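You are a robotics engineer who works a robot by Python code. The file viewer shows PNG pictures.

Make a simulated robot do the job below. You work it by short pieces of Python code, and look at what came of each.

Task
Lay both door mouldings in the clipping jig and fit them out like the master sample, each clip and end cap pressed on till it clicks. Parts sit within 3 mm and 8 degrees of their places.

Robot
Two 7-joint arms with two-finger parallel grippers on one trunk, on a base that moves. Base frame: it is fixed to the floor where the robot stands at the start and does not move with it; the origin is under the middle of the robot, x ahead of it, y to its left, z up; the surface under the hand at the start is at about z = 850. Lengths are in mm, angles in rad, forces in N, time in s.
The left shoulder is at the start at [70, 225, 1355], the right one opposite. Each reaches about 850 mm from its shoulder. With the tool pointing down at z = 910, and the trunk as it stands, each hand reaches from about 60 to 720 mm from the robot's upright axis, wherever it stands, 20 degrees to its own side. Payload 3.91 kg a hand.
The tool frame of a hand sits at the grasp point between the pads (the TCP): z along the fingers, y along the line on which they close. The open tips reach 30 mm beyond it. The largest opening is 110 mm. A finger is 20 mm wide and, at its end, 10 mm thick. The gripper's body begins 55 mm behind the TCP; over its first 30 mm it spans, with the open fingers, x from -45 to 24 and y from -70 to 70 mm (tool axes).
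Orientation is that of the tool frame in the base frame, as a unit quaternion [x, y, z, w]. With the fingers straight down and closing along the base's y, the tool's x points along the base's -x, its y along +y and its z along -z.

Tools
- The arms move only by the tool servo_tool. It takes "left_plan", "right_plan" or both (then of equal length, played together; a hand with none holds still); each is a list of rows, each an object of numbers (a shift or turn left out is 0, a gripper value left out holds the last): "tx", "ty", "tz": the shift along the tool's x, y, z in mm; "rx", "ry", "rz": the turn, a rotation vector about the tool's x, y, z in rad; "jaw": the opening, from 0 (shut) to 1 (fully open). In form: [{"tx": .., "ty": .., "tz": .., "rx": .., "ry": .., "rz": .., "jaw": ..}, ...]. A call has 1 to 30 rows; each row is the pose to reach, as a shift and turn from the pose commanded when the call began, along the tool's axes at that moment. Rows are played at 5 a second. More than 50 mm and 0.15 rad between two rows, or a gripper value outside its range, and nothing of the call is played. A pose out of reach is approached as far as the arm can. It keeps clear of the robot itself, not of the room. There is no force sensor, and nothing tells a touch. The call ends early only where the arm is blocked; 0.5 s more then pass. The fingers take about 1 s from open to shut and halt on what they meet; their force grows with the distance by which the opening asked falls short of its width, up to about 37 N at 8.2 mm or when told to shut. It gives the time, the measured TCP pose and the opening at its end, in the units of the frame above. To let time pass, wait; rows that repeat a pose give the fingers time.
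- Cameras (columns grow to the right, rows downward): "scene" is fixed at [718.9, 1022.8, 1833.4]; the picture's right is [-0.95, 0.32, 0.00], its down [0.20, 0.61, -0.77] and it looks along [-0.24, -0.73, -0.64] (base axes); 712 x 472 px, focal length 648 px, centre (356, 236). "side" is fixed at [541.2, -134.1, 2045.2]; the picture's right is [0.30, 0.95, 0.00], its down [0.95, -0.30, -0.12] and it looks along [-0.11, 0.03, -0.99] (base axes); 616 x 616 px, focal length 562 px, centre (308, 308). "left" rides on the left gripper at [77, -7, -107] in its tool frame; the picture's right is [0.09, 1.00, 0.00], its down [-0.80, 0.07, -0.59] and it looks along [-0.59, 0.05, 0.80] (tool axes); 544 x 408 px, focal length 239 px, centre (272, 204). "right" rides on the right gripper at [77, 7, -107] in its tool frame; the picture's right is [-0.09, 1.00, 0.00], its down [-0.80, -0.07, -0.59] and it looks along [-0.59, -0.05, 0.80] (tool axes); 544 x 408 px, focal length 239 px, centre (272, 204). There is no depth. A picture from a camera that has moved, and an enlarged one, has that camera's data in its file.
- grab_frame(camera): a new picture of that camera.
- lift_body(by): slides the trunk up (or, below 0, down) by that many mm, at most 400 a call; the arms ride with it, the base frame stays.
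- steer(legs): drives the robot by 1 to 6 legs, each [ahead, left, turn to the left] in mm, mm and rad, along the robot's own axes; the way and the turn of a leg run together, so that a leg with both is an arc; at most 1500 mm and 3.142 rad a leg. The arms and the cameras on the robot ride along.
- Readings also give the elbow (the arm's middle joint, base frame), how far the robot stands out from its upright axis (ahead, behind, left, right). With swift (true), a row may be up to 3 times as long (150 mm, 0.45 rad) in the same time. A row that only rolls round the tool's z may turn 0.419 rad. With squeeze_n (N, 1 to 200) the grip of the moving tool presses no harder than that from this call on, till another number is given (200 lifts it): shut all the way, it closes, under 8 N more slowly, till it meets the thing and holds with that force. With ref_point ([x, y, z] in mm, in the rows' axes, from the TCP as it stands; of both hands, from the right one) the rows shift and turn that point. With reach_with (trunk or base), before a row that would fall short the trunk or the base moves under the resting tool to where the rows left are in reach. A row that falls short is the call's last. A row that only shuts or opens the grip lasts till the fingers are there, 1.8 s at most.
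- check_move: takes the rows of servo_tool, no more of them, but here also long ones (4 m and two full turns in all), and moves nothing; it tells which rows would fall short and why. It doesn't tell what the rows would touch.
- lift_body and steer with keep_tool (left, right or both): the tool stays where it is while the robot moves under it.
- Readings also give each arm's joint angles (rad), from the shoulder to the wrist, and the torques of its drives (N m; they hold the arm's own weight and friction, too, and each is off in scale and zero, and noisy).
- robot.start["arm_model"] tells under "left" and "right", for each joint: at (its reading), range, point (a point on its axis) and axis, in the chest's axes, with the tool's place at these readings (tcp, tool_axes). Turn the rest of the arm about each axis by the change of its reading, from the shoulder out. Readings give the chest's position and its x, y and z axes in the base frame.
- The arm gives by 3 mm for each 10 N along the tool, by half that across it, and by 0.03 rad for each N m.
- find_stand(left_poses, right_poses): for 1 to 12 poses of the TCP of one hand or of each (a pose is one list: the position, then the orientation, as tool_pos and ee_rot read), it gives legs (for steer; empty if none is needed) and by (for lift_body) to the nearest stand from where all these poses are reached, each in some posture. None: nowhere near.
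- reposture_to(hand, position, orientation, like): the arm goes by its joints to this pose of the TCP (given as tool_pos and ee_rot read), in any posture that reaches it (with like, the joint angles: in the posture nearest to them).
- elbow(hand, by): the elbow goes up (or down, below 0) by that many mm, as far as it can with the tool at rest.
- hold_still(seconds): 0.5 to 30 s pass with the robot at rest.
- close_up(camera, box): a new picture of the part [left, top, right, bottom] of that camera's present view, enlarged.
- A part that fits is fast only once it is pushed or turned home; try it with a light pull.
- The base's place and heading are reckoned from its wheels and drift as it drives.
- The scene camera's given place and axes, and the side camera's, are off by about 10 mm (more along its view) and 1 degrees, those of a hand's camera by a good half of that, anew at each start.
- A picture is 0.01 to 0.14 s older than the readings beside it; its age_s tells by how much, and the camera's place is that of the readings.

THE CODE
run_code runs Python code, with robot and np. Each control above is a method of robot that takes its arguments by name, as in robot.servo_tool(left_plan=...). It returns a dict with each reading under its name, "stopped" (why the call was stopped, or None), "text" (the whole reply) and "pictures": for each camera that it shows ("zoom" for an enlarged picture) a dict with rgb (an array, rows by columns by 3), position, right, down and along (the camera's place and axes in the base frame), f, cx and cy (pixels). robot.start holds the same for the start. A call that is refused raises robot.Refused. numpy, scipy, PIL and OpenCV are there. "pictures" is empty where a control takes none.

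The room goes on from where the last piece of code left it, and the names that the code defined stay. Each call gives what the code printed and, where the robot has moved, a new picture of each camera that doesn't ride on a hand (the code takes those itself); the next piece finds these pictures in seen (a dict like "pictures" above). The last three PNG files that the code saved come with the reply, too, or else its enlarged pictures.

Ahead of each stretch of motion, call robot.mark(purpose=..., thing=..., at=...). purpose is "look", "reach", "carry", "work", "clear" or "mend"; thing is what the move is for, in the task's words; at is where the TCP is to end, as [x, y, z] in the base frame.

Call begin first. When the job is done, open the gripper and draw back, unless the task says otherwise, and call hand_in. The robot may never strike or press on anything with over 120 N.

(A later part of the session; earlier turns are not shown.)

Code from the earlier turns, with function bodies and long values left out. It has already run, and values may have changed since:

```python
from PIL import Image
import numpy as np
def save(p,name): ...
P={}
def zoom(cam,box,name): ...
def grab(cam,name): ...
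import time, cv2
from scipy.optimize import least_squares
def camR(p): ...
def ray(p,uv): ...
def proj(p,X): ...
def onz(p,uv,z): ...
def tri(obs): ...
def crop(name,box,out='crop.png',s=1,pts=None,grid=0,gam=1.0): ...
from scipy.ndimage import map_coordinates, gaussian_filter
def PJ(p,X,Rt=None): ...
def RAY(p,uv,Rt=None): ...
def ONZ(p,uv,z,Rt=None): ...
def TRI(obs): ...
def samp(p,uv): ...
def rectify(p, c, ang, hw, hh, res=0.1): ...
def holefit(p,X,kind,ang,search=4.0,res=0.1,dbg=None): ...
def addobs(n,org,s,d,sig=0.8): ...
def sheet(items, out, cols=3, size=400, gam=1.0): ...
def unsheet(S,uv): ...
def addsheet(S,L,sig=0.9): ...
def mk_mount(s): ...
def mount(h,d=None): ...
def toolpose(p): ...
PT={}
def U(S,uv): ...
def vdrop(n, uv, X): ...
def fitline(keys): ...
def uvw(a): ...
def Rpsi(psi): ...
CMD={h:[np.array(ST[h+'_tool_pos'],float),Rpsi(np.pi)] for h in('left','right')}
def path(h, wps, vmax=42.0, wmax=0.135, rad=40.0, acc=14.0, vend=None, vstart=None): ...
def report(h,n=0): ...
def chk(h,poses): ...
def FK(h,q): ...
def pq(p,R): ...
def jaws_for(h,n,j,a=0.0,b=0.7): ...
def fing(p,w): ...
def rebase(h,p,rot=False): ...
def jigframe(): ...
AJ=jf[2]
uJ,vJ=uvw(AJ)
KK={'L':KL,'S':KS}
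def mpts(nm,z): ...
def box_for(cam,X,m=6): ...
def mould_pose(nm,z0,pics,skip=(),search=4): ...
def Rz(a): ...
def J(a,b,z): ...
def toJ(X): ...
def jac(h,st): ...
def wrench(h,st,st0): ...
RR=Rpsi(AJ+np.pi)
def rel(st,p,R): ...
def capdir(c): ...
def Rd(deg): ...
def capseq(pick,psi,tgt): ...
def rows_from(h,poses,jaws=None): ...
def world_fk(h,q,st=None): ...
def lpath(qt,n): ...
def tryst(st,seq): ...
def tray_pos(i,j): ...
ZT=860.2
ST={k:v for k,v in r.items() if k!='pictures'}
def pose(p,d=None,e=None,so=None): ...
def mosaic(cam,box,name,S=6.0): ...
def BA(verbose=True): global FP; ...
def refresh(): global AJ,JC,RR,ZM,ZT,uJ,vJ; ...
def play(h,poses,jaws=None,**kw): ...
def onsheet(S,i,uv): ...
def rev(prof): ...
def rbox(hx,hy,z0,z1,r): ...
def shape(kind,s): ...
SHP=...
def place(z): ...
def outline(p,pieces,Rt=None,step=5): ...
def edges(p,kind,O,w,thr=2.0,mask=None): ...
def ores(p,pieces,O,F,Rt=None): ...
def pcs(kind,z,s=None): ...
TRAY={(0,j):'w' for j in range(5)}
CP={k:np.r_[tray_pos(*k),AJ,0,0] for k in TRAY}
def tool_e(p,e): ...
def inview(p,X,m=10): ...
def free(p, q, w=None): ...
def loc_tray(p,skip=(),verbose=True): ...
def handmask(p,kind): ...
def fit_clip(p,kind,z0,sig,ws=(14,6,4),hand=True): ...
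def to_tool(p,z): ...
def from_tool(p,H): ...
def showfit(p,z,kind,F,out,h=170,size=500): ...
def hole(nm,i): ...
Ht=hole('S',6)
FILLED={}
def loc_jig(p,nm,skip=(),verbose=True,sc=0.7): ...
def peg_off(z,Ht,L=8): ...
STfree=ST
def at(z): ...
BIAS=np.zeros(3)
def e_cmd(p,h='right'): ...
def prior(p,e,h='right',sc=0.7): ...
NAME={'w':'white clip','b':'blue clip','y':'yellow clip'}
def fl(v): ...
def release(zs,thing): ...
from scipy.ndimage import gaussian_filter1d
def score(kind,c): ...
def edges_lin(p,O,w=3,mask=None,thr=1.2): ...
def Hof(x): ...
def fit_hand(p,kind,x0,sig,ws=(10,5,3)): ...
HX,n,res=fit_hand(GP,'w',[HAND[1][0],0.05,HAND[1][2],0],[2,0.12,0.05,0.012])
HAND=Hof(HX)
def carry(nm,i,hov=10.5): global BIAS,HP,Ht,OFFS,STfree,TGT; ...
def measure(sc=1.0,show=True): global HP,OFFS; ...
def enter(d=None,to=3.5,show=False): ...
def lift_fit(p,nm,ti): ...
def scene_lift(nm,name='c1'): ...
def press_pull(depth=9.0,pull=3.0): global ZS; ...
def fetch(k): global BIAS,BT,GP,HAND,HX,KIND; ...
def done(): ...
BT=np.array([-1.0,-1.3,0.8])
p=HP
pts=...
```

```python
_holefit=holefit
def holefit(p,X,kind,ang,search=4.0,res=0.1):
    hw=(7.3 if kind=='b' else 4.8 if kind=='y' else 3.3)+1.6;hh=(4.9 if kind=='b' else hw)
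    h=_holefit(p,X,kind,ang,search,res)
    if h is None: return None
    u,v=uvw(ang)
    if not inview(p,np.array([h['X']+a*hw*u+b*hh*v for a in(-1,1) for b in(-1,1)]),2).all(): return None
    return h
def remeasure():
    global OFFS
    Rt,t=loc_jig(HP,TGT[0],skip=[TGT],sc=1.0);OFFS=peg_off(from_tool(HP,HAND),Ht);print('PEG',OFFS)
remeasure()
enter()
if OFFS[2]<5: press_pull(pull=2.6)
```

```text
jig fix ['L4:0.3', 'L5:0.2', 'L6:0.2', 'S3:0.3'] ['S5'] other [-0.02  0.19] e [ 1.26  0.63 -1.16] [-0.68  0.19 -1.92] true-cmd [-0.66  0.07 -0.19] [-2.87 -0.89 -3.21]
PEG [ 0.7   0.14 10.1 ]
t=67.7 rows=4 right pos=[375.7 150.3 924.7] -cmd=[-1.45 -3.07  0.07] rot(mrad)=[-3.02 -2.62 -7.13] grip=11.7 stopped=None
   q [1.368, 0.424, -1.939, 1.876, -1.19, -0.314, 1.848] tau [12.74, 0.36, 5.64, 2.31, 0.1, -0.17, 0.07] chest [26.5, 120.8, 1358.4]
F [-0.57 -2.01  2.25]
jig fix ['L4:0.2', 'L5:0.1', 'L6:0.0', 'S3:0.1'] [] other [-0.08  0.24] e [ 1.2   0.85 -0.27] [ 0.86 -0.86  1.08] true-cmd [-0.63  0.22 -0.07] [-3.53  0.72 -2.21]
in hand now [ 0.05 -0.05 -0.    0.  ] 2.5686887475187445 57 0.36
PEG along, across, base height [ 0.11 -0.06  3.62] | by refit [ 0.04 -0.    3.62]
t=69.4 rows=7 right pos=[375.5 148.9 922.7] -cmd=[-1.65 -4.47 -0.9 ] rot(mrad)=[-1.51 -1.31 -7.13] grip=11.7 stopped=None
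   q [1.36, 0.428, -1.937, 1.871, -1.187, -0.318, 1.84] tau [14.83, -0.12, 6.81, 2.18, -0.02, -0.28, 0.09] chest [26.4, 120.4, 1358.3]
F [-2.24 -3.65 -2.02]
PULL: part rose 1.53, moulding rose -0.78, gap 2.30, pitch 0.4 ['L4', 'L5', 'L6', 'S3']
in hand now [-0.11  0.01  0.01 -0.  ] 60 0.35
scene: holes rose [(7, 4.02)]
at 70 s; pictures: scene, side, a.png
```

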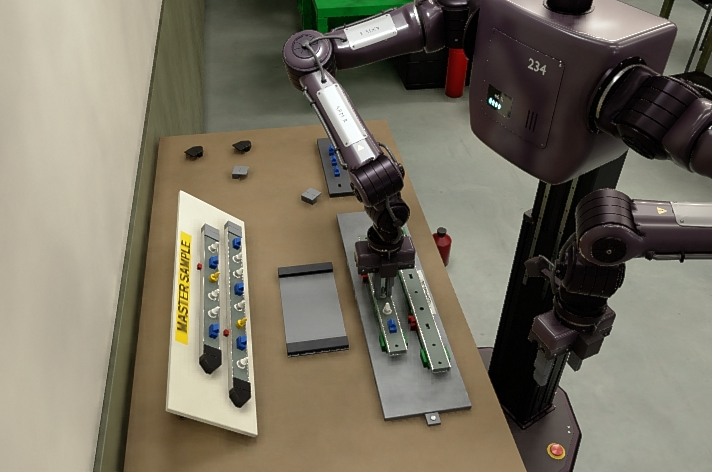

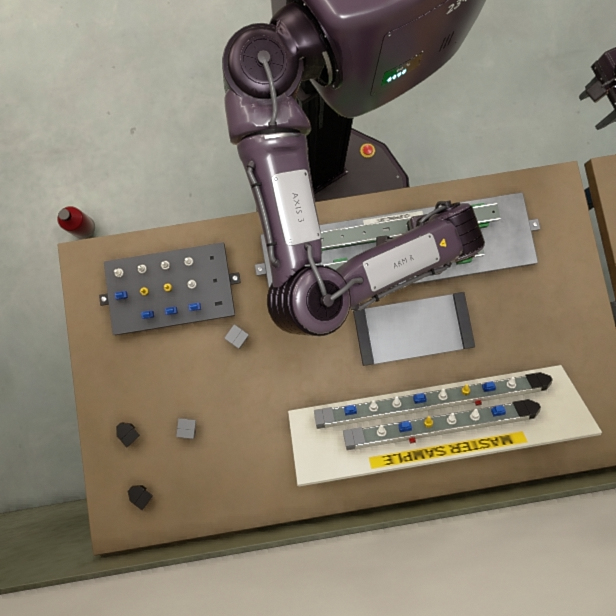

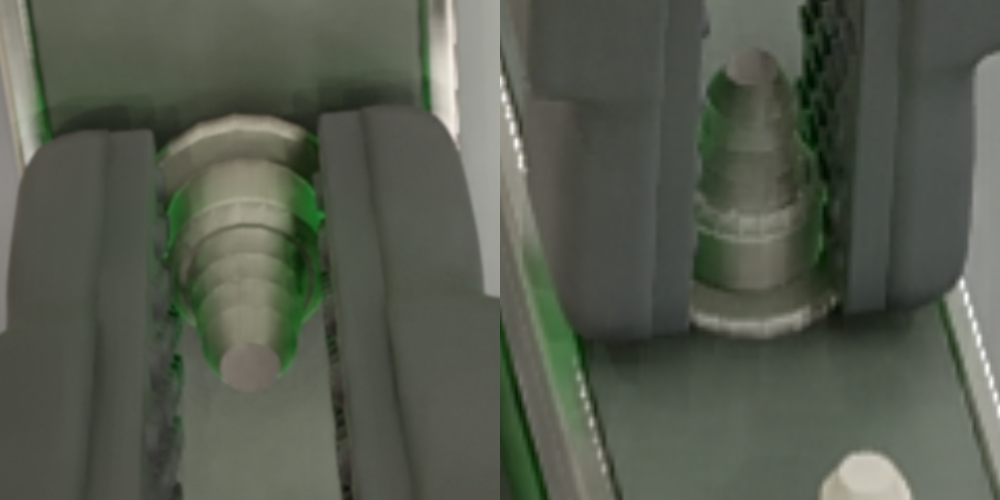

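```python
def trim_edges(p,nm,ti,dz=0.,vh=16.0,w=1.6):
    H0=hole(nm,ti);u=hole(nm,len(KK[nm])-1)-hole(nm,0);u/=np.linalg.norm(u);v=np.array([u[1],-u[0],0]);out=[]
    smin=(hole(nm,0)-H0)@u-10
    for s in np.arange(-95,-13,2.):
        if s<smin: continue
        for sd in(-1,1):
            ts=np.arange(-w-.6,w+.6,0.02);X=H0+s*u+(sd*(vh+ts))[:,None]*v+[0,0,dz]
            if not inview(p,X[[0,-1]],4).all(): continue
            lum=np.mean([samp(p,PJ(p,X+o*u)).mean(1) for o in(-.6,-.3,0,.3,.6)],0)
            g=gaussian_filter1d(lum,7,order=1)[30:-30]/0.02
            if g.max()<25: continue
            pk=[i for i in range(1,len(g)-1) if g[i]>=g[i-1] and g[i]>g[i+1] and g[i]>0.45*g.max()]
            if pk: out.append((s,sd,ts[30+pk[0]],*PJ(p,X[30+pk[0]])))
    return np.array(out),u,v
E,u,v=trim_edges(P['h1'],*TGT)
for sd in(-1,1): print('entered',sd,np.round(E[E[:,1]==sd,2],2))
def width_at(p,nm,ti,dz=0):
    E,u,v=trim_edges(p,nm,ti,dz);E=E[E[:,0]>-60];return 32+np.median(E[E[:,1]==1,2])+np.median(E[E[:,1]==-1,2])
def gap_by_width(p,w0):
    # camera height over the moulding from its apparent width
    Tt,tt=toolpose(p);zb=(tt+Tt@HAND[1])[2];dz=zb-Ht[2];w=width_at(p,*TGT,dz=dz);hc=pose(p)[1][2]-zb
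    return hc*(w0/w-1)
W0=width_at(P['h1'],*TGT);print(W0,'gap entered',gap_by_width(P['h1'],W0),'gap pulled',gap_by_width(P['h2'],W0))
```

```text
entered -1 [-0.58 -0.58 -0.58 -0.58 -0.58 -0.58 -0.6  -0.62 -0.62 -0.62 -0.64 -0.66 -0.66 -0.68 -0.64 -0.74 -0.8  -0.88 -0.86 -0.86 -0.86 -0.88  1.02  0.98  0.98  1.
  0.98  0.98  0.96  0.96  0.94  0.94  0.96  0.92  0.96  0.94  0.94  0.94  0.94 -0.44 -0.42]
entered 1 [-0.66 -0.64 -0.66 -0.66 -0.66 -0.66 -0.68 -0.68 -0.68 -0.7  -0.7  -0.7  -0.72 -0.72 -0.74 -0.74 -0.74 -0.74 -0.76 -0.76 -0.76 -0.78 -0.78 -0.78 -0.78 -0.78
 -0.78 -0.78 -0.78 -0.78 -0.76 -0.78 -0.76 -0.74 -0.76 -0.74 -0.76 -0.74 -0.74 -0.7  -0.62]
32.18000000000001 gap entered 3.643940580553126 gap pulled -0.3730002859611103
at 70 s; pictures: none, as the robot has not moved
```

```python
def trim_edges(p,nm,ti,dz=0.,vh=15.35,w=1.1):
    H0=hole(nm,ti);u=hole(nm,len(KK[nm])-1)-hole(nm,0);u/=np.linalg.norm(u);v=np.array([u[1],-u[0],0]);out=[]
    smin=(hole(nm,0)-H0)@u-10
    for s in np.arange(-75,-15,2.):
        if s<smin: continue
        for sd in(-1,1):
            ts=np.arange(-w-.6,w+.6,0.02);X=H0+s*u+(sd*(vh+ts))[:,None]*v+[0,0,dz]
            if not inview(p,X[[0,-1]],4).all(): continue
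            lum=np.mean([samp(p,PJ(p,X+o*u)).mean(1) for o in(-.6,-.3,0,.3,.6)],0)
            g=gaussian_filter1d(lum,7,order=1)[30:-30]/0.02
            pk=[i for i in range(1,len(g)-1) if g[i]>=g[i-1] and g[i]>g[i+1] and g[i]>max(22,0.25*g.max())]
            if pk: out.append((s,sd,ts[30+pk[0]],*PJ(p,X[30+pk[0]])))
    return np.array(out),u,v
def width_at(p,nm,ti,dz=0):
    E,u,v=trim_edges(p,nm,ti,dz);return 30.7+np.median(E[E[:,1]==1,2])+np.median(E[E[:,1]==-1,2])
W0=width_at(P['h1'],*TGT);print(W0,'gap entered',gap_by_width(P['h1'],W0),'gap pulled',gap_by_width(P['h2'],W0))
def press_pull(depth=9.0,pull=2.6):
    global ZS
    W0=width_at(P['h1'],*TGT)
    p0,R0=CMD['right'];ZS=p0[2]-OFFS[2];at=lambda z:(np.r_[p0[:2],ZS+z],R0)
    r=play('right',[at(-1),at(-5.5),at(-depth),at(-depth),at(-3),at(1.3),at(pull)]);print('F',wrench('right',ST,STfree)[0][:3])
    p=mosaic('right',[180,0,450,240],'h2');zb,zm=lift_fit(p,*TGT)
    x,n,res=fit_hand(p,KIND,HX,[1,0.12,1.0,0.012],ws=(8,3));print('in hand now',x-HX,n,'%.2f'%res)
    gp=gap_by_width(p,W0);print('GAP by width %.2f (W0 %.2f)'%(gp,W0))
    scene_lift(TGT[0]);c=P['c1']
    sheet([('h2',PJ(p,Ht+[0,0,7]),170),('c1',PJ(c,Ht+[0,0,5]),60)],'a.png',2,450,0.7)
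    return zb,zm,gp
done();fetch((1,2));bj=carry('S',3,hov=11)
```

```text
30.430000000000003 gap entered 3.650847729344401 gap pulled -0.1481408719439902
t=70.5 rows=2 right pos=[377.1 151.6 921.7] -cmd=[-0.05 -1.77  0.5 ] rot(mrad)=[-4.33 -1.11 -7.13] grip=30.1 stopped=None
   q [1.358, 0.422, -1.939, 1.866, -1.187, -0.318, 1.84] tau [13.29, -0.12, 5.88, 2.38, 0.1, -0.05, 0.04] chest [26.4, 120.6, 1358.5]
t=76.0 rows=19 right pos=[ 274.4 -363.   896.1] -cmd=[-5.85 -3.01  1.78] rot(mrad)=[-5.64  0.4  -7.13] grip=14.2 stopped=None
   q [1.499, 2.18, -2.288, 1.887, -0.81, -0.183, 0.04] tau [-4.67, 2.09, 3.15, 2.25, -0.1, 0.07, 0.07] chest [24.1, 116.9, 1359.3]
tray fix [(0, 1), (0, 2), (0, 3), (1, 0), (1, 1), (1, 3), (2, 1), (2, 2), (2, 3)] res px 0.89 e [ 0.01  1.22 -0.9 ] [-6.06 -2.06  0.21] true-cmd [-2.66 -0.96  1.28] [-9.31 -0.33 -0.14]
in hand [-1.05 -0.05 32.98] tilt -58.7 90 res 0.57 expected [-0.05 -0.99 32.98]
t=80.4 rows=17 right pos=[368.7 105.1 931. ] -cmd=[-1.86 -2.75  0.3 ] rot(mrad)=[-2.82  0.2  -7.13] grip=14.2 stopped=None
   q [1.407, 0.571, -1.986, 2.019, -1.168, -0.339, 1.831] tau [12.79, 1.07, 5.55, 2.98, 0.09, -0.09, 0.02] chest [25.9, 120.2, 1355.5]
jig fix ['L3:0.5', 'L4:0.2', 'L5:0.4', 'S1:0.9', 'S2:2.3'] ['S4'] other [-0.29  0.19] e [ 1.04  0.97 -0.26] [ 0.87 -0.29 -2.16] true-cmd [-2.11  0.34  0.39] [-3.02  1.49 -3.62]
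in hand now [-0.03  0.07 -0.   -0.  ] -1.6852428689616838 78 1.33
PEG along, across, base height [ 1.19 -1.43 11.19] | by refit [ 1.23 -1.5  11.19]
at 80 s; pictures: scene, side, g.png, a.png
```

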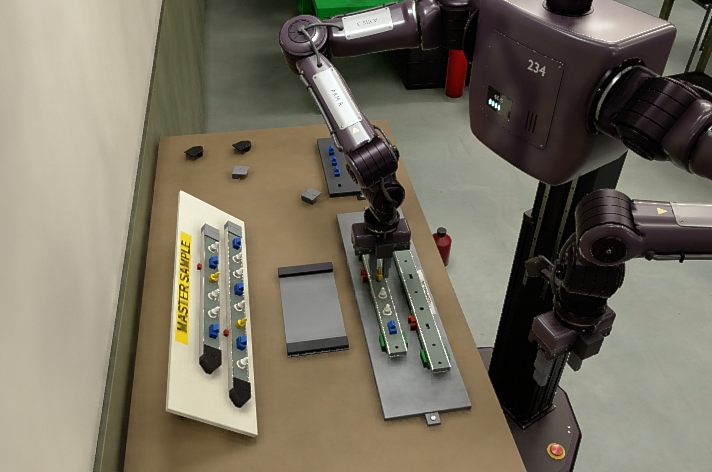

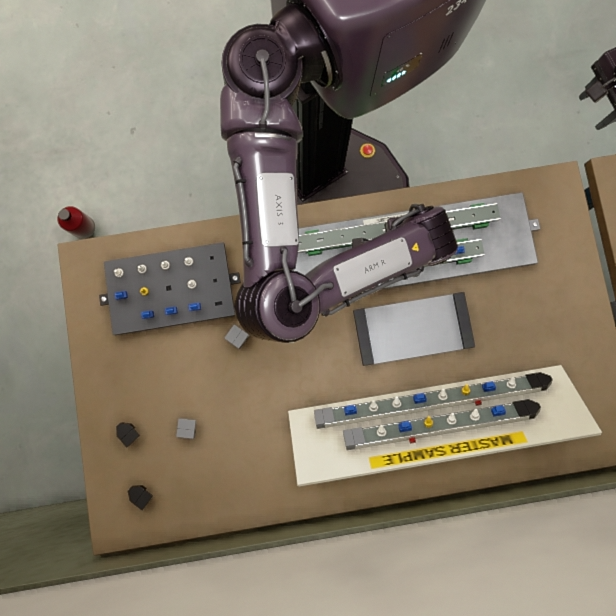

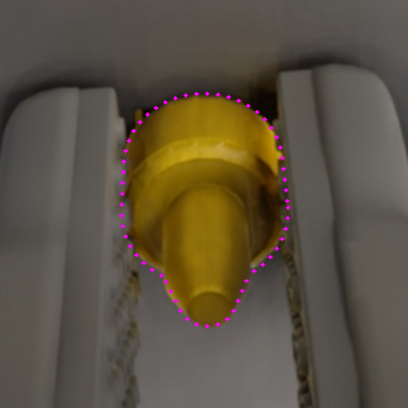

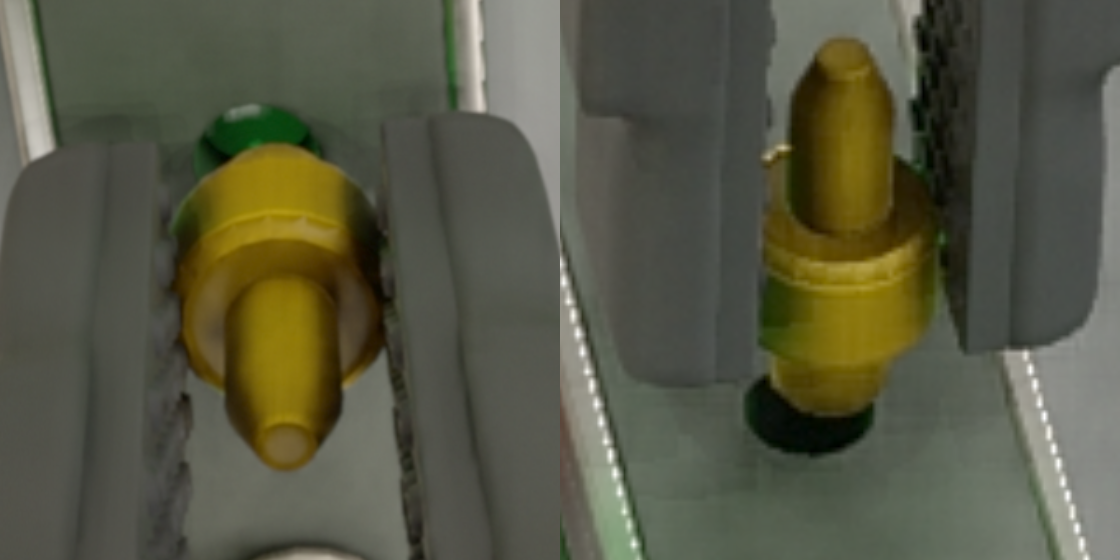

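```python
p=HP;c=P['c1'];z=from_tool(p,HAND)
Sx=dict(items=[('h1',PJ(p,z[:3]+[0,0,5]),170),('c1',PJ(c,z[:3]+[0,0,3]),60)],cols=2,size=560)
X,e=TRI([unsheet(Sx,(285,443)),unsheet(Sx,(844,58))]);d=X-Ht;print('tip',d@uJ,d@vJ,d[2],e)
R_,c_=place(z);d=c_+26.2*R_[:,2]-Ht;print('model tip',d@uJ,d@vJ,d[2],'base',(c_-Ht)@uJ,(c_-Ht)@vJ)
def ov(p,z,kind,h,size,extra=[]):
    cc=PJ(p,z[:3]+[0,0,4]);R_,c_=place(z);pc=pcs(kind,z)+[X@R_.T+c_ for X in extra]
    return crop(p,[cc[0]-h,cc[1]-h,cc[0]+h,cc[1]+h],None,size/2/h,pts=outline(p,pc,step=h/22)[:,4:6],gam=0.75)[:size-4,:size-4]
PEGY=rev([(4.3,0),(4.3,-6),(3.2,-8)])
Image.fromarray(np.hstack([ov(p,z,'y',150,600,[PEGY]),ov(c,z,'y',50,600,[PEGY])])).save('a.png')
pts=[PJ(p,hole('S',2)+a*7.35*uJ+b*3.35*vJ) for a in(-1,1) for b in(-1,1)]+[PJ(p,hole('S',1)+3.35*(np.cos(a)*uJ+np.sin(a)*vJ)) for a in np.linspace(0,6.28,12)]+list(outline(p,pcs('w',FILLED[('S',4)]),step=9)[:,4:6])
crop(p,[200,0,900,1450],'b.png',0.9,pts=pts,gam=0.8)
```

```text
tip 0.4785041039564435 -1.2013132876353056 36.78939808359212 [0.16 0.16]
model tip -0.7082842663156595 -1.3988558661175083 37.34881408122453 base 0.7440994124842573 -1.4210435522876192
at 80 s; pictures: a.png, b.png
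```

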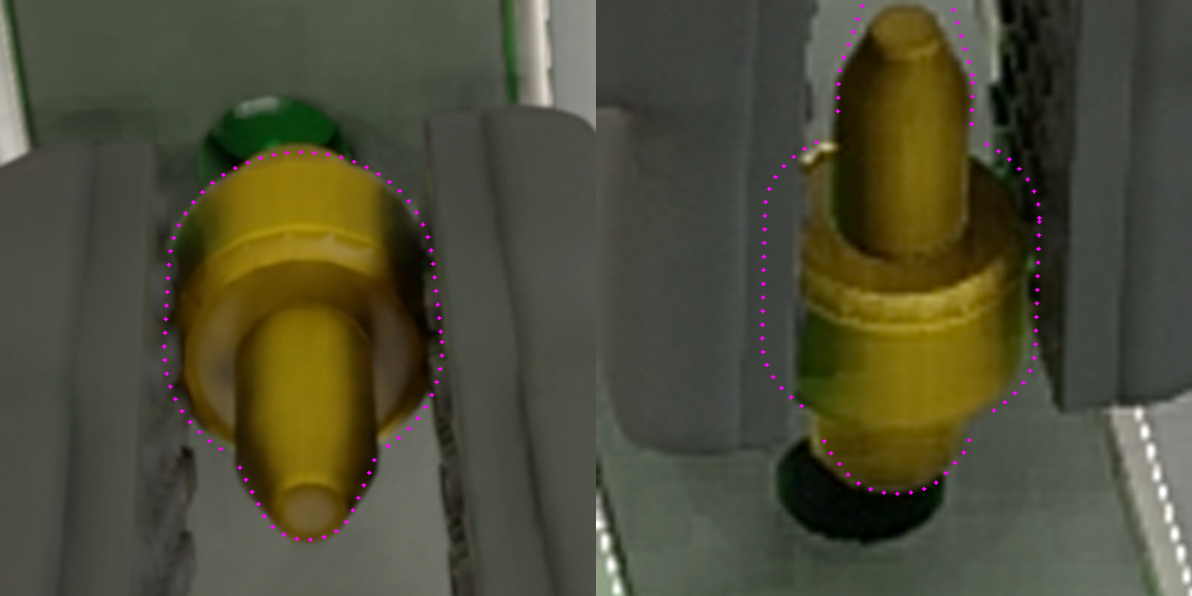

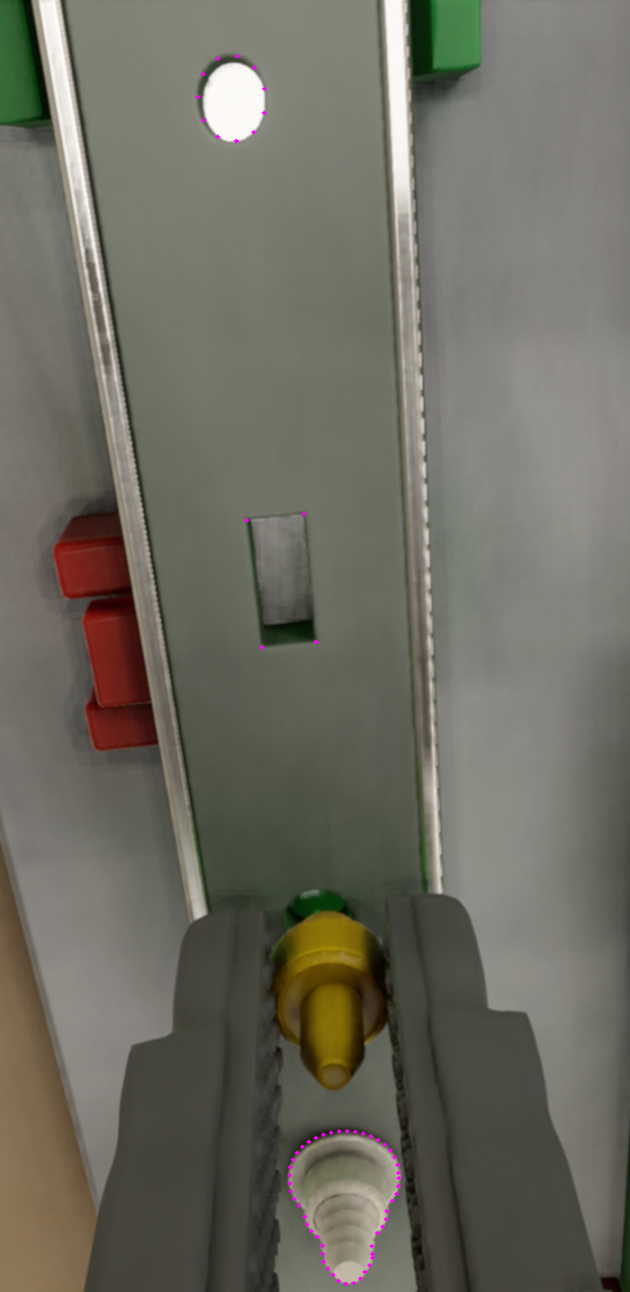

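```python
SHP['y']=np.array([7.8,11.6,3.85,21.0,1.9,26.1])
HX,n,res=fit_hand(GP,'y',[-0.5,0.1,33.2,0],[2,0.15,0.05,0.005]);HAND=Hof(HX);print(HX,HX[3]*1000,res)
remeasure()
OFFS=np.array([0.6,-1.3,10.8])
enter()
if OFFS[2]<5: press_pull()
```

```text
[-0.74 -0.05 33.2   0.  ] 0.6513168901243928 0.631493158812281
jig fix ['L3:0.5', 'L4:0.2', 'L5:0.4', 'S1:0.9', 'S2:2.3'] ['S4'] other [-0.29  0.19] e [ 1.04  0.97 -0.26] [ 0.87 -0.29 -2.16] true-cmd [-2.11  0.34  0.39] [-3.02  1.49 -3.62]
PEG [ 0.4  -1.44 10.97]
t=81.5 rows=4 right pos=[368.6 103.9 924. ] -cmd=[-3.17 -3.18  0.6 ] rot(mrad)=[ 0.2   2.82 -7.13] grip=14.2 stopped=None
   q [1.393, 0.572, -1.995, 2.002, -1.148, -0.347, 1.808] tau [12.21, 1.51, 5.19, 2.63, -0.05, -0.28, -0.01] chest [25.7, 120.4, 1355.5]
F [-0.12  0.88  1.66]
jig fix ['L3:0.1', 'L4:0.1', 'L5:0.1', 'S1:0.5', 'S2:4.0'] ['S4'] other [-0.45  0.04] e [1.27 2.28 0.19] [-1.45 -1.39 -1.5 ] true-cmd [-1.79 -0.12  0.44] [-2.77  2.48 -2.12]
in hand now [ 0.17 -0.03  0.    0.01] 9.147947594147016 107 0.29
PEG along, across, base height [-0.61  0.2   3.72] | by refit [-0.85  0.23  3.71]
t=83.3 rows=7 right pos=[368.6 103.4 920.6] -cmd=[-3.17 -3.68 -1.68] rot(mrad)=[-2.62  3.02 -7.13] grip=14.5 stopped=None
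   q [1.384, 0.574, -1.991, 1.997, -1.15, -0.351, 1.803] tau [13.23, 0.79, 6.32, 2.4, -0.13, -0.37, 0.05] chest [25.9, 120.4, 1355.3]
F [-1.92 -2.6  -0.85]
PULL: part rose 1.43, moulding rose 2.58, gap -1.15, pitch 11.8 ['L3', 'L4', 'L5', 'S1', 'S2', 'S4']
in hand now [-0.8   0.08  0.66  0.01] 117 0.41
GAP by width -1.21 (W0 30.68)
scene: holes rose [(7, 2.99)]
at 83 s; pictures: scene, side, a.png
```

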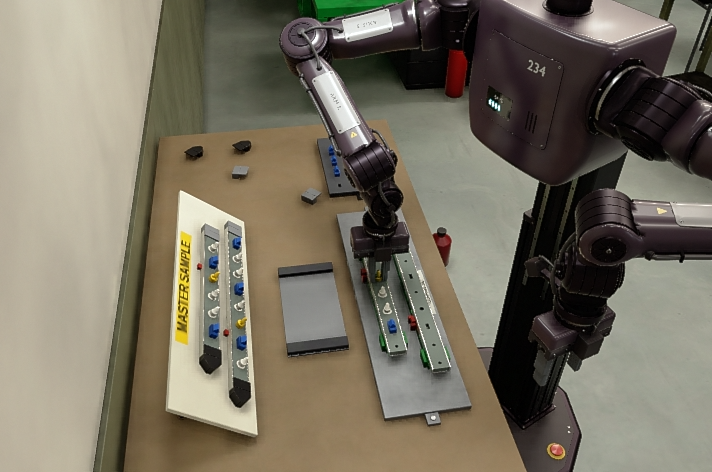

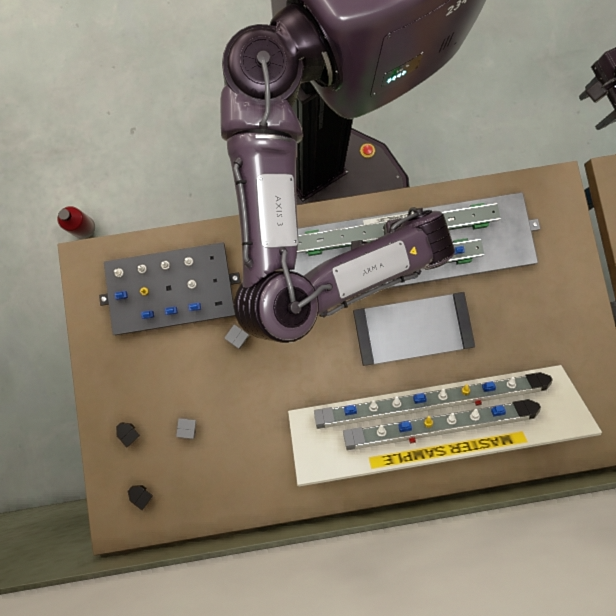

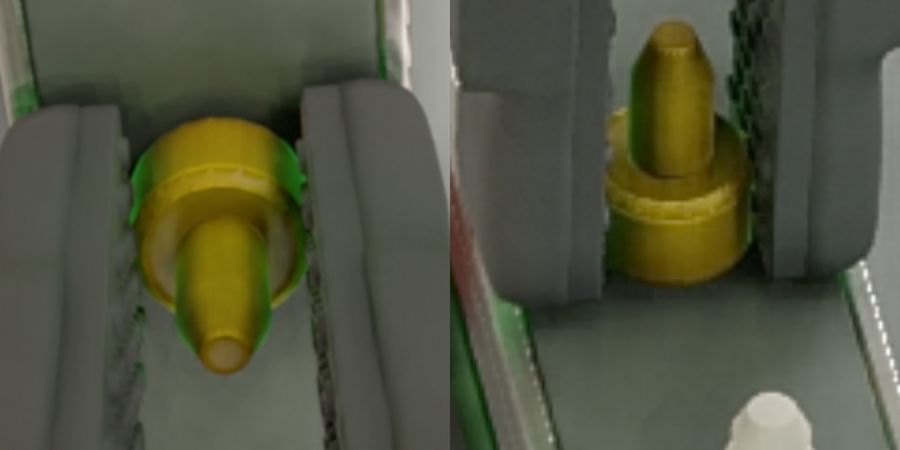

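```python
def _holefit(p,X,kind,ang,search=4.0,res=0.1):
    cl=0.14 if toJ(X)[1]>35 else 0.0
    hw=(7.2 if kind=='b' else 4.7 if kind=='y' else 3.2)+cl; hh=(3.2+cl if kind=='b' else hw)
    Wd=round(hw+search+2,1);Hd=round(min(hh+search+2,13),1)
    im=rectify(p,X,ang,Wd,Hd,res).astype(np.float32);im=cv2.GaussianBlur(im,(0,0),1.0)
    bg=np.median(im.reshape(-1,3),0);df=np.linalg.norm(im-bg,axis=2);m=np.clip(df/22.,0,1).astype(np.float32)
    yy,xx=np.mgrid[-int((hh+1.2)/res):int((hh+1.2)/res)+1,-int((hw+1.2)/res):int((hw+1.2)/res)+1]*res
    sd=(np.maximum(abs(xx)-hw,abs(yy)-hh) if kind=='b' else np.hypot(xx,yy)-hw)
    T=np.where(sd<0,1.0,np.where(sd<1.2,-1.0,0)).astype(np.float32);sc=cv2.matchTemplate(m,T,cv2.TM_CCORR)
    j,i=np.unravel_index(np.argmax(sc),sc.shape);c=np.array([(i+T.shape[1]//2)*res-Wd,(j+T.shape[0]//2)*res-Hd]);q=sc.max()/(T>0).sum()
    if kind=='b': B=[(x,s*hh,0,s) for x in np.linspace(-hw+1,hw-1,20) for s in(-1,1)]+[(s*hw,y,s,0) for y in np.linspace(-hh+1,hh-1,16) for s in(-1,1)]
    else: B=[(hw*np.cos(a),hw*np.sin(a),np.cos(a),np.sin(a)) for a in np.linspace(0,2*np.pi,60,endpoint=False)]
    B=np.array(B);ts=np.arange(1.3,-1.3,-0.02);tg=np.stack([-B[:,3],B[:,2]],1)
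    for it in range(3):
        pts=c+B[:,None,:2]+ts[None,:,None]*B[:,None,2:]
        v=np.mean([np.stack([map_coordinates(im[...,k],[(pp[...,1]+Hd)/res,(pp[...,0]+Wd)/res],order=1) for k in range(3)],-1) for pp in[pts+o*tg[:,None] for o in((-.5,0,.5) if kind=='b' else(-.15,0,.15))]],0)
        dv=np.linalg.norm(v-v[:,:20].mean(1,keepdims=True),axis=2);off=np.full(len(B),np.nan)
        for k in range(len(B)):
            w=np.where(dv[k]>8)[0]
            if len(w)==0: continue
            pk=dv[k,w[0]:w[0]+(32 if p['cam'] in('left','right') else 45)].max()
            if pk<11: continue
            off[k]=ts[np.where(dv[k]>pk/2)[0][0]]
        ok=~np.isnan(off)
        if ok.sum()<15: return None
        s=least_squares(lambda z:np.r_[B[ok,2:]@z[:2]+z[2]-off[ok],z[2]*0.7],np.zeros(3),loss='soft_l1',f_scale=0.05);c=c+s.x[:2]
    rms=np.median(abs(s.fun));u,vv=uvw(ang);Xn=np.asarray(X)+c[0]*u+c[1]*vv
    return dict(X=Xn,uv=PJ(p,Xn),q=q,rms=rms*0.7,dr=s.x[2],n=ok.mean())
Rt,t=loc_jig(P['h1'],'S',skip=[TGT],sc=3);print(peg_off(from_tool(P['h1'],HAND),Ht))
def fetch(k):
    global BIAS,HAND,KIND,GP,HX,BT
    KIND=TRAY[k];p0=CMD['right'][0].copy()
    g=np.r_[CP[k][:2],ZT+(3.4 if KIND=='w' else 2.9)+30.1]-BT
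    robot.mark(purpose='reach',thing=NAME[KIND],at=fl(g))
    ps=path('right',[(np.r_[p0[:2],972],None,20),(np.r_[g[:2],964],RR,36),(g,RR)],vmax=46,acc=12)
    r=play('right',ps+[ps[-1]],[None]*len(ps)+[0]);BIAS=BT.copy()
    GP=p=mosaic('right',[180,0,450,240],'g1');Rt,t=loc_tray(p,skip=[k])
    H=to_tool(p,CP[k]);t0=-H[0][0,2]
    HX,n,res=fit_hand(p,KIND,[H[1][0],0.1,H[1][2],t0],[2,0.15,0.05,0.005]);HAND=Hof(HX)
    print('in hand',HX[:3],'tilt %.1f'%(HX[3]*1000),n,'res %.2f'%res,'expected',H[1],'%.1f'%(t0*1000))
    c=PJ(p,HAND[1]-[0,0,8],mount('right'));crop(p,[c[0]-170,c[1]-170,c[0]+170,c[1]+170],'g.png',1.2,pts=outline(p,[X@HAND[0].T+HAND[1] for X in shape(KIND,SHP[KIND])],mount('right'),step=9)[:,4:6],gam=0.75)
    del TRAY[k];BT=0.4*BT+0.6*(t-CMD['right'][0])
    lo,hi={'w':(10.5,13.5),'b':(11.5,14.5),'y':(13.5,16.5)}[KIND]
    assert lo<ST['right_grip_width']<hi and res<1.5 and abs(HX[0])<4,'grip looks wrong'
BJ=np.array([-1.7,0.0,0.3]);print(BT)
done();fetch((2,3));bj=carry('S',2,hov=10)
```

```text
jig fix ['L3:0.4', 'L4:0.3', 'L5:0.3', 'S1:1.1', 'S2:2.6'] ['S4'] other [-0.32  0.2 ] e [ 1.25  2.23 -0.2 ] [ 0.19 -1.06 -2.9 ] true-cmd [-1.74 -0.01  1.29] [-1.13  2.82 -3.53]
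[-0.43  0.21  3.45]
[-2.25 -1.12  1.21]
t=84.0 rows=2 right pos=[369.5 103.3 921. ] -cmd=[-2.27 -3.78  1.12] rot(mrad)=[ 3.02  2.62 -9.95] grip=30.4 stopped=None
   q [1.381, 0.578, -1.991, 1.995, -1.141, -0.356, 1.794] tau [12.9, 1.17, 5.62, 3.14, 0.21, -0.23, 0.12] chest [25.9, 120.1, 1355.5]
t=89.1 rows=17 right pos=[ 331.8 -321.7  895.5] -cmd=[-5.33 -4.03  1.09] rot(mrad)=[-5.84 -2.42 -8.43] grip=12.8 stopped=None
   q [1.508, 1.979, -2.274, 1.909, -0.829, -0.213, 0.262] tau [-1.61, 0.78, 3.6, 2.89, 0.1, 0.34, 0.11] chest [23.7, 118.9, 1356.7]
tray fix [(0, 2), (0, 3), (1, 3), (2, 1), (2, 2)] res px 1.09 e [-0.57  1.44 -0.28] [-1.31 -7.5   1.34] true-cmd [-2.61 -1.56  1.37] [-6.75 -9.52 -1.  ]
in hand [-1.72  0.11 33.17] tilt -12.9 77 res 0.46 expected [-0.66  0.05 33.16] -5.4
t=93.1 rows=14 right pos=[362.9  58.6 930.1] -cmd=[-2.03 -2.32  0.33] rot(mrad)=[-3.02 -2.62 -8.43] grip=12.8 stopped=None
   q [1.414, 0.735, -2.032, 2.121, -1.133, -0.391, 1.747] tau [10.96, 1.4, 4.75, 3.04, 0.19, -0.22, 0.05] chest [25.6, 119.5, 1356.3]
jig fix ['L2:0.3', 'L3:0.1', 'L4:0.2', 'S0:0.8', 'S1:1.3'] ['S3'] other [-0.42  1.18] e [0.97 3.11 0.44] [ 1.01 -1.2  -3.45] true-cmd [-1.73  1.38  0.12] [-3.95 -3.08 -2.74]
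in hand now [-0.28  0.    0.   -0.02] -21.60355250305569 71 0.70
PEG along, across, base height [ 1.32 -0.07  9.82] | by refit [ 1.78 -0.07  9.81]
at 93 s; pictures: scene, side, g.png, a.png
```

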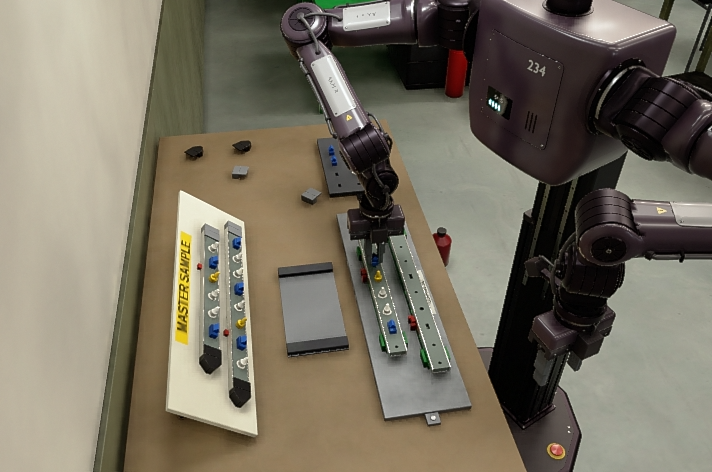

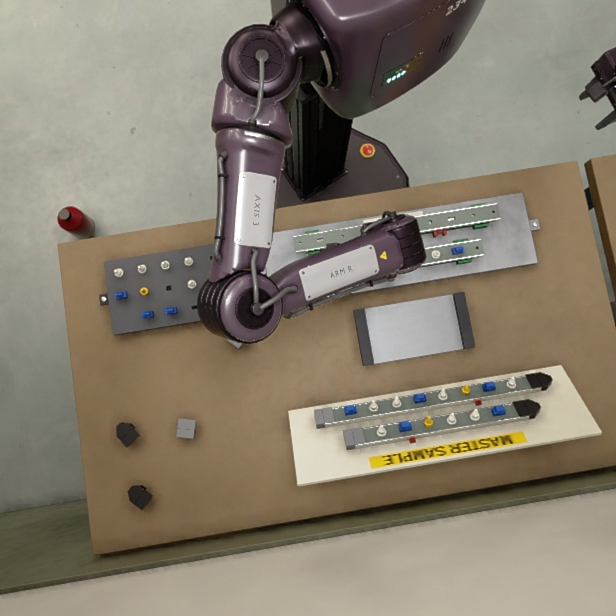

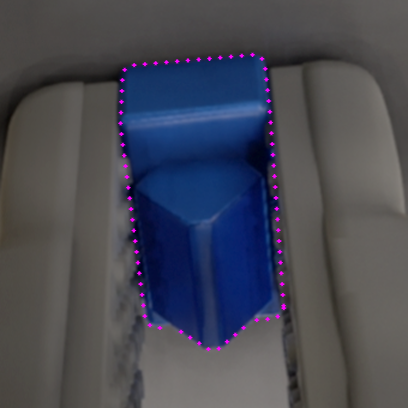

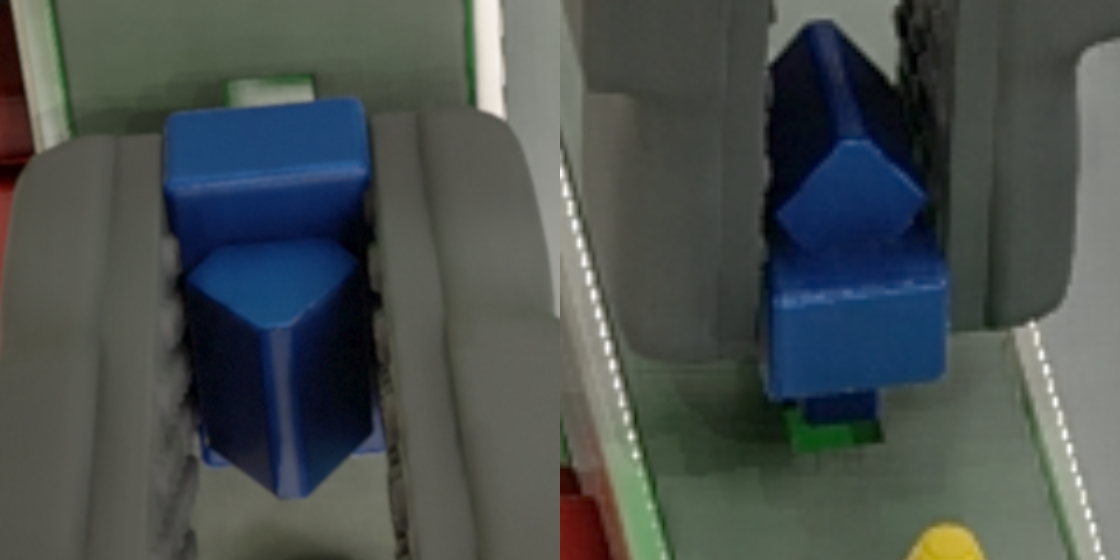

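```python
import inspect
def edge_u(p,X0,dirv,half,nrm,w=1.5,first=False,sig=1.3):
    # where, in mm along nrm, the strongest colour step lies near X0 (averaged along dirv)
    ts=np.arange(-w-1,w+1,0.02);X=X0+ts[:,None]*nrm
    v=np.mean([samp(p,PJ(p,X+o*dirv)) for o in np.linspace(-half,half,15)],0)
    pxmm=np.linalg.norm(PJ(p,X0+nrm)-PJ(p,X0))
    g=np.linalg.norm(gaussian_filter1d(v,max(0.6/pxmm/0.02,2),axis=0,order=1),axis=1)[50:-50]/0.02;t=ts[50:-50]
    pk=[i for i in range(1,len(g)-1) if g[i]>=g[i-1] and g[i]>g[i+1] and g[i]>0.3*g.max()]
    i=pk[-1] if first else max(pk,key=lambda i:g[i])
    return t[i],g[i]
def blue_direct(verbose=True):
    p=HP;c=P['c1'];z=from_tool(p,HAND);R_,c_=place(z);cl=0.14 if TGT[0]=='S' else 0.
    sl_m,g1=edge_u(p,Ht-(7.2+cl)*uJ,vJ,2,-uJ,w=1.0,first=True);sl_p,g2=edge_u(c,Ht+(7.2+cl)*uJ,vJ,2,uJ,w=1.8,first=True)
    th=[];ob=[]
    for q,sg in((p,-1),(c,1)):
        d=c_+sg*12*uJ-pose(q)[1];tn=abs(d@uJ)/abs(d[2]);a=np.arctan(tn)
        Xe=c_+R_@[sg*(11+np.cos(a)),0,1-np.sin(a)]
        t,g=edge_u(q,Xe,vJ,4,sg*uJ,w=1.0);th.append(tn);ob.append(t)
    # outward shift of the clip's edge, less that of the slot's end:  -da - dh*tn0 ,  +da - dh*tn1
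    A=np.array([[-1,-th[0]],[1,-th[1]]]);da,dh=np.linalg.solve(A,[ob[0]-sl_m,ob[1]-sl_p])
    o=peg_off(z,Ht)
    if verbose: print('slot ends %.2f (%.0f) %.2f (%.0f) clip edges %.2f %.2f -> along %.2f height %.2f (hand alone %.2f)'%(-sl_m,g1,sl_p,g2,-ob[0],ob[1],o[0]+da,o[2]+dh,o[0]-(ob[0]-sl_m)))
    return np.array([o[0]+da,o[1],o[2]+dh])
def shift_mould(nm,d):
    for i in range(len(KK[nm])):
        PT[f'J{nm}{i}']=PT[f'J{nm}{i}']+d
        if (nm,i) in FILLED: FILLED[(nm,i)][:3]+=d
c=mosaic('scene',box_for('scene',np.array([hole('S',7),hole('L',9),hole('L',7)]),12),'c2')
for m,i in(('S',7),('L',9),('L',8),('L',7)):
    h=holefit(c,hole(m,i),KK[m][i],AJ,3);d=h['X']-hole(m,i);print(m,i,'%.2f %.2f'%(d@uJ,d@vJ))
    if m=='S': dS=d
shift_mould('S',(dS@uJ)*uJ);Ht=hole(*TGT)
remeasure();print(blue_direct())
```

```text
S 7 -0.99 -0.04
L 9 -0.02 -0.07
L 8 0.01 -0.05
L 7 -0.04 -0.05
jig fix ['L2:0.3', 'L3:0.1', 'L4:0.3', 'S0:0.9', 'S1:1.2'] ['S3'] other [-0.57  0.23] e [0.85 2.15 0.47] [ 0.89 -1.03 -3.56] true-cmd [-1.86  0.41  0.14] [-4.06 -2.92 -2.85]
PEG [ 1.33 -0.06  9.83]
slot ends -0.38 (35) 0.00 (35) clip edges 0.30 -0.92 -> along 1.49 height 10.87 (hand alone 2.01)
[ 1.49 -0.06 10.87]
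at 93 s; pictures: 823_zoom.png
```

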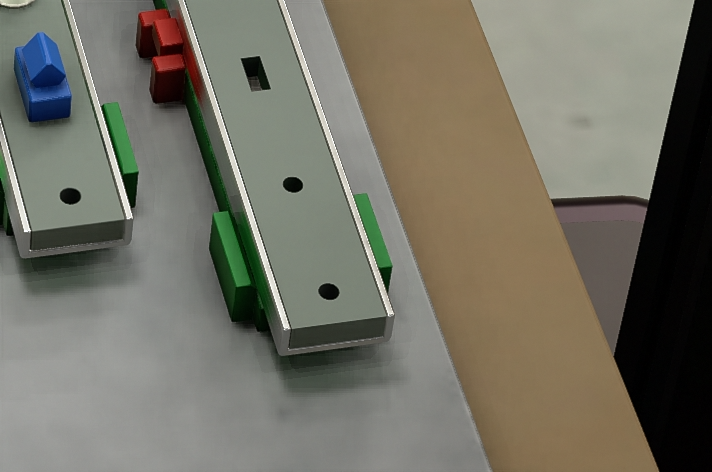

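```python
def enter(d=None,to=3.5,show=False,hs=(9.0,7.8,6.5,5.0)):
    p0,R0=CMD['right']
    d=-OFFS[0]*uJ-OFFS[1]*vJ if d is None else d[0]*uJ+d[1]*vJ
    h=OFFS[2];hs=[x for x in hs if to+0.5<x<h-0.3]+[to]
    robot.mark(purpose='work',thing=NAME[KIND],at=fl(Ht+[0,0,33]))
    r=play('right',[(p0+d+[0,0,x-h],R0) for x in hs]);print('F',wrench('right',ST,STfree)[0][:3])
    return measure(sc=2.5,show=show)
OFFS=np.array([1.45,-0.06,10.2])
enter(to=5.0,show=True)
```

```text
t=94.2 rows=4 right pos=[362.2  56.4 925.3] -cmd=[-2.59 -3.07  0.73] rot(mrad)=[-3.02 -2.62 -8.43] grip=12.8 stopped=None
   q [1.403, 0.737, -2.037, 2.112, -1.122, -0.4, 1.735] tau [10.63, 1.0, 4.52, 2.96, 0.17, -0.22, 0.0] chest [25.4, 119.6, 1356.3]
F [-0.13 -1.39  1.55]
jig fix ['L2:0.3', 'L3:0.2', 'L4:0.3', 'S0:0.9', 'S1:1.3'] [] other [-0.55  0.24] e [ 1.46  1.3  -0.43] [ 0.26 -1.96 -1.37] true-cmd [-1.8   0.52  0.74] [-3.75 -1.16 -3.96]
in hand now [-0.04  0.    0.01 -0.01] -6.674148400166311 77 0.48
PEG along, across, base height [ 0.   -0.03  5.23] | by refit [ 0.1  -0.03  5.23]
at 94 s; pictures: scene, side, a.png
```

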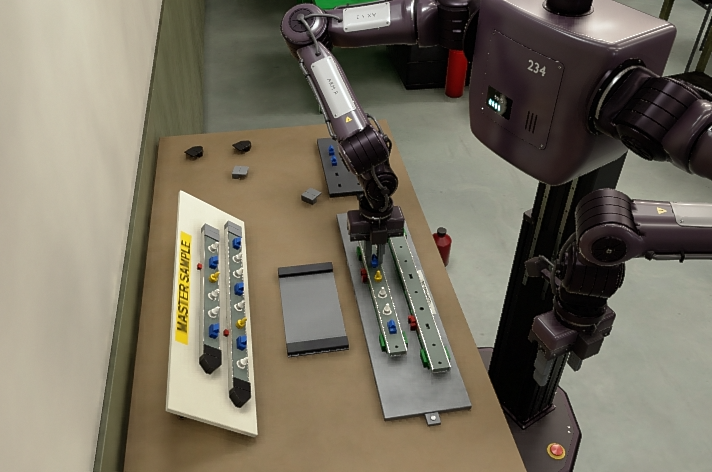

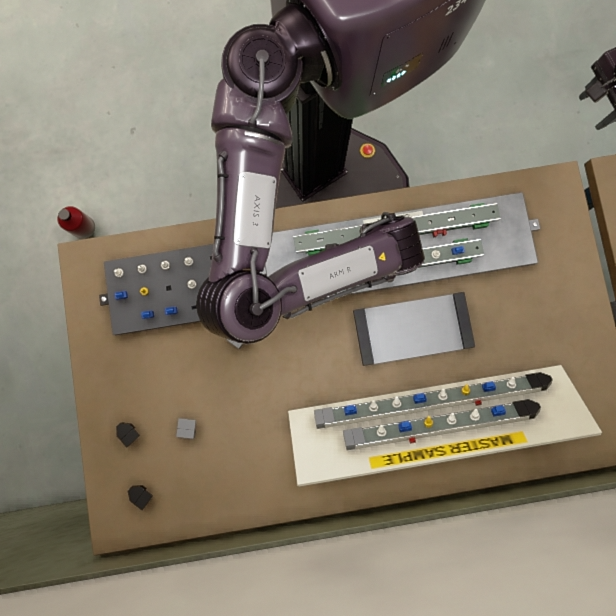

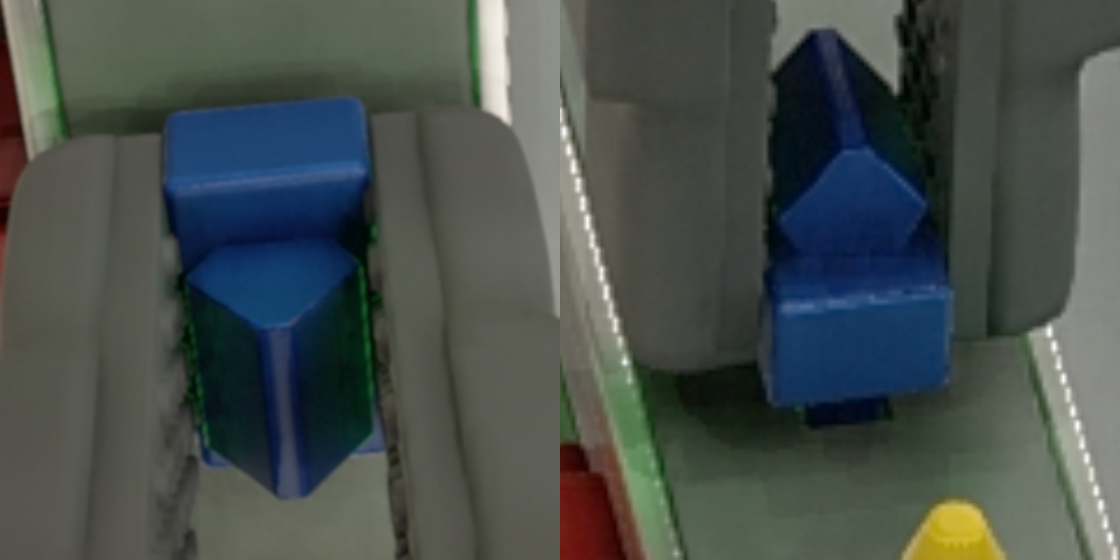

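```python
press_pull()
```

```text
t=95.8 rows=7 right pos=[363.7  57.7 921.2] -cmd=[-1.09 -1.77 -0.74] rot(mrad)=[-6.96  1.91 -7.13] grip=12.8 stopped=None
   q [1.389, 0.735, -2.035, 2.1, -1.117, -0.405, 1.724] tau [12.05, 1.46, 4.67, 3.64, -0.53, -0.37, 0.12] chest [26.2, 121.6, 1355.6]
F [ 1.7   0.71 -4.85]
PULL: part rose 0.54, moulding rose 0.58, gap -0.03, pitch -1.3 ['L2', 'L3', 'L4', 'S0', 'S1']
in hand now [-0.81 -0.06  1.68  0.02] 84 0.34
GAP by width -0.73 (W0 30.75)
scene: holes rose [(7, 0.5)]
at 96 s; pictures: scene, side, a.png
```

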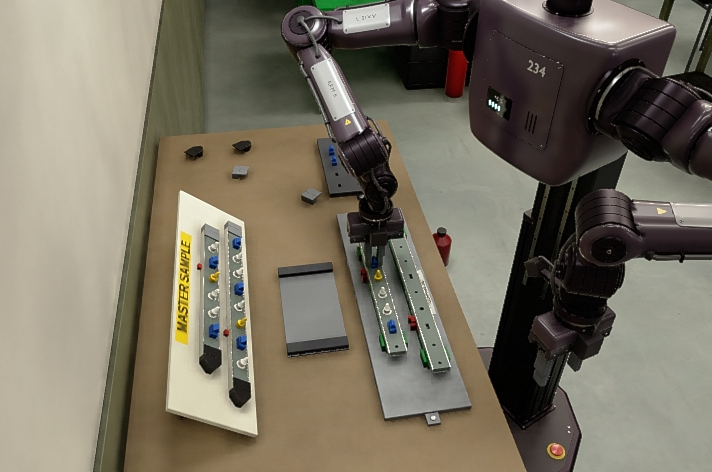

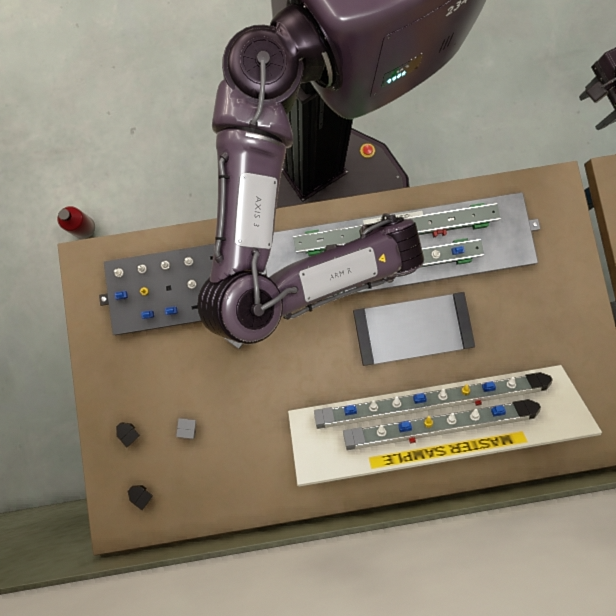

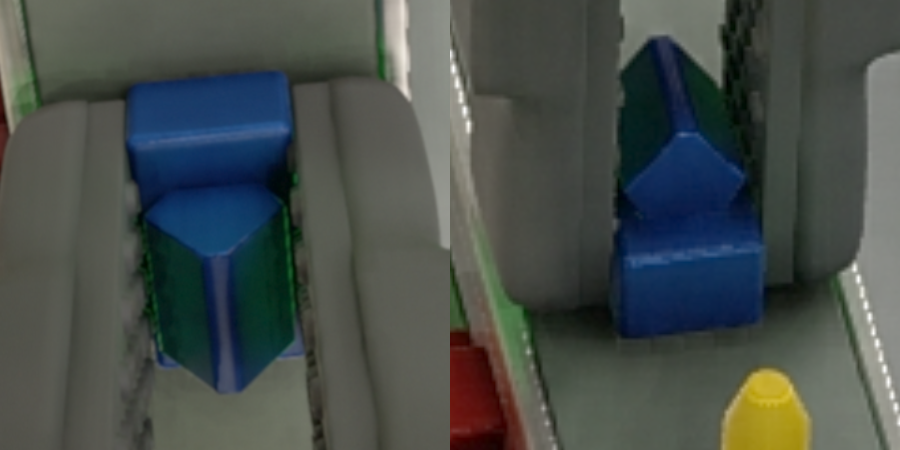

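```python
def pull_check():
    p=mosaic('right',[180,0,450,240],'h2');zb,zm=lift_fit(p,*TGT)
    gp=gap_by_width(p,W0);print('GAP by width %.2f (W0 %.2f)'%(gp,W0));sl=scene_lift(TGT[0]);c=P['c1']
    sheet([('h2',PJ(p,Ht+[0,0,7]),170),('c1',PJ(c,Ht+[0,0,5]),60)],'a.png',2,400,0.7)
    return zb,zm,gp
def press_pull(depth=9.0,pull=3.2):
    global ZS,W0
    W0=width_at(P['h1'],*TGT)
    p0,R0=CMD['right'];ZS=p0[2]-OFFS[2];at=lambda z:(np.r_[p0[:2],ZS+z],R0)
    r=play('right',[at(-0.5),at(-5.5),at(-depth),at(-depth),at(-3),at(1.5),at(pull)]);print('F',wrench('right',ST,STfree)[0][:3])
    return pull_check()
W0=30.75
p0,R0=CMD['right'];r=play('right',[(p0+[0,0,1.3],R0)]);pull_check()
```

```text
t=96.2 rows=1 right pos=[362.4  57.3 922.1] -cmd=[-2.39 -2.17 -1.14] rot(mrad)=[-5.64  0.4  -8.43] grip=12.8 stopped=None
   q [1.391, 0.738, -2.033, 2.105, -1.119, -0.405, 1.726] tau [12.12, 1.49, 4.91, 3.2, -0.74, -0.12, 0.13] chest [26.2, 121.6, 1355.8]
PULL: part rose 1.80, moulding rose 1.68, gap 0.12, pitch -1.4 ['L2', 'L3', 'L4', 'S0', 'S1']
GAP by width -0.53 (W0 30.75)
scene: holes rose [(7, 2.28)]
at 96 s; pictures: scene, side, a.png
```

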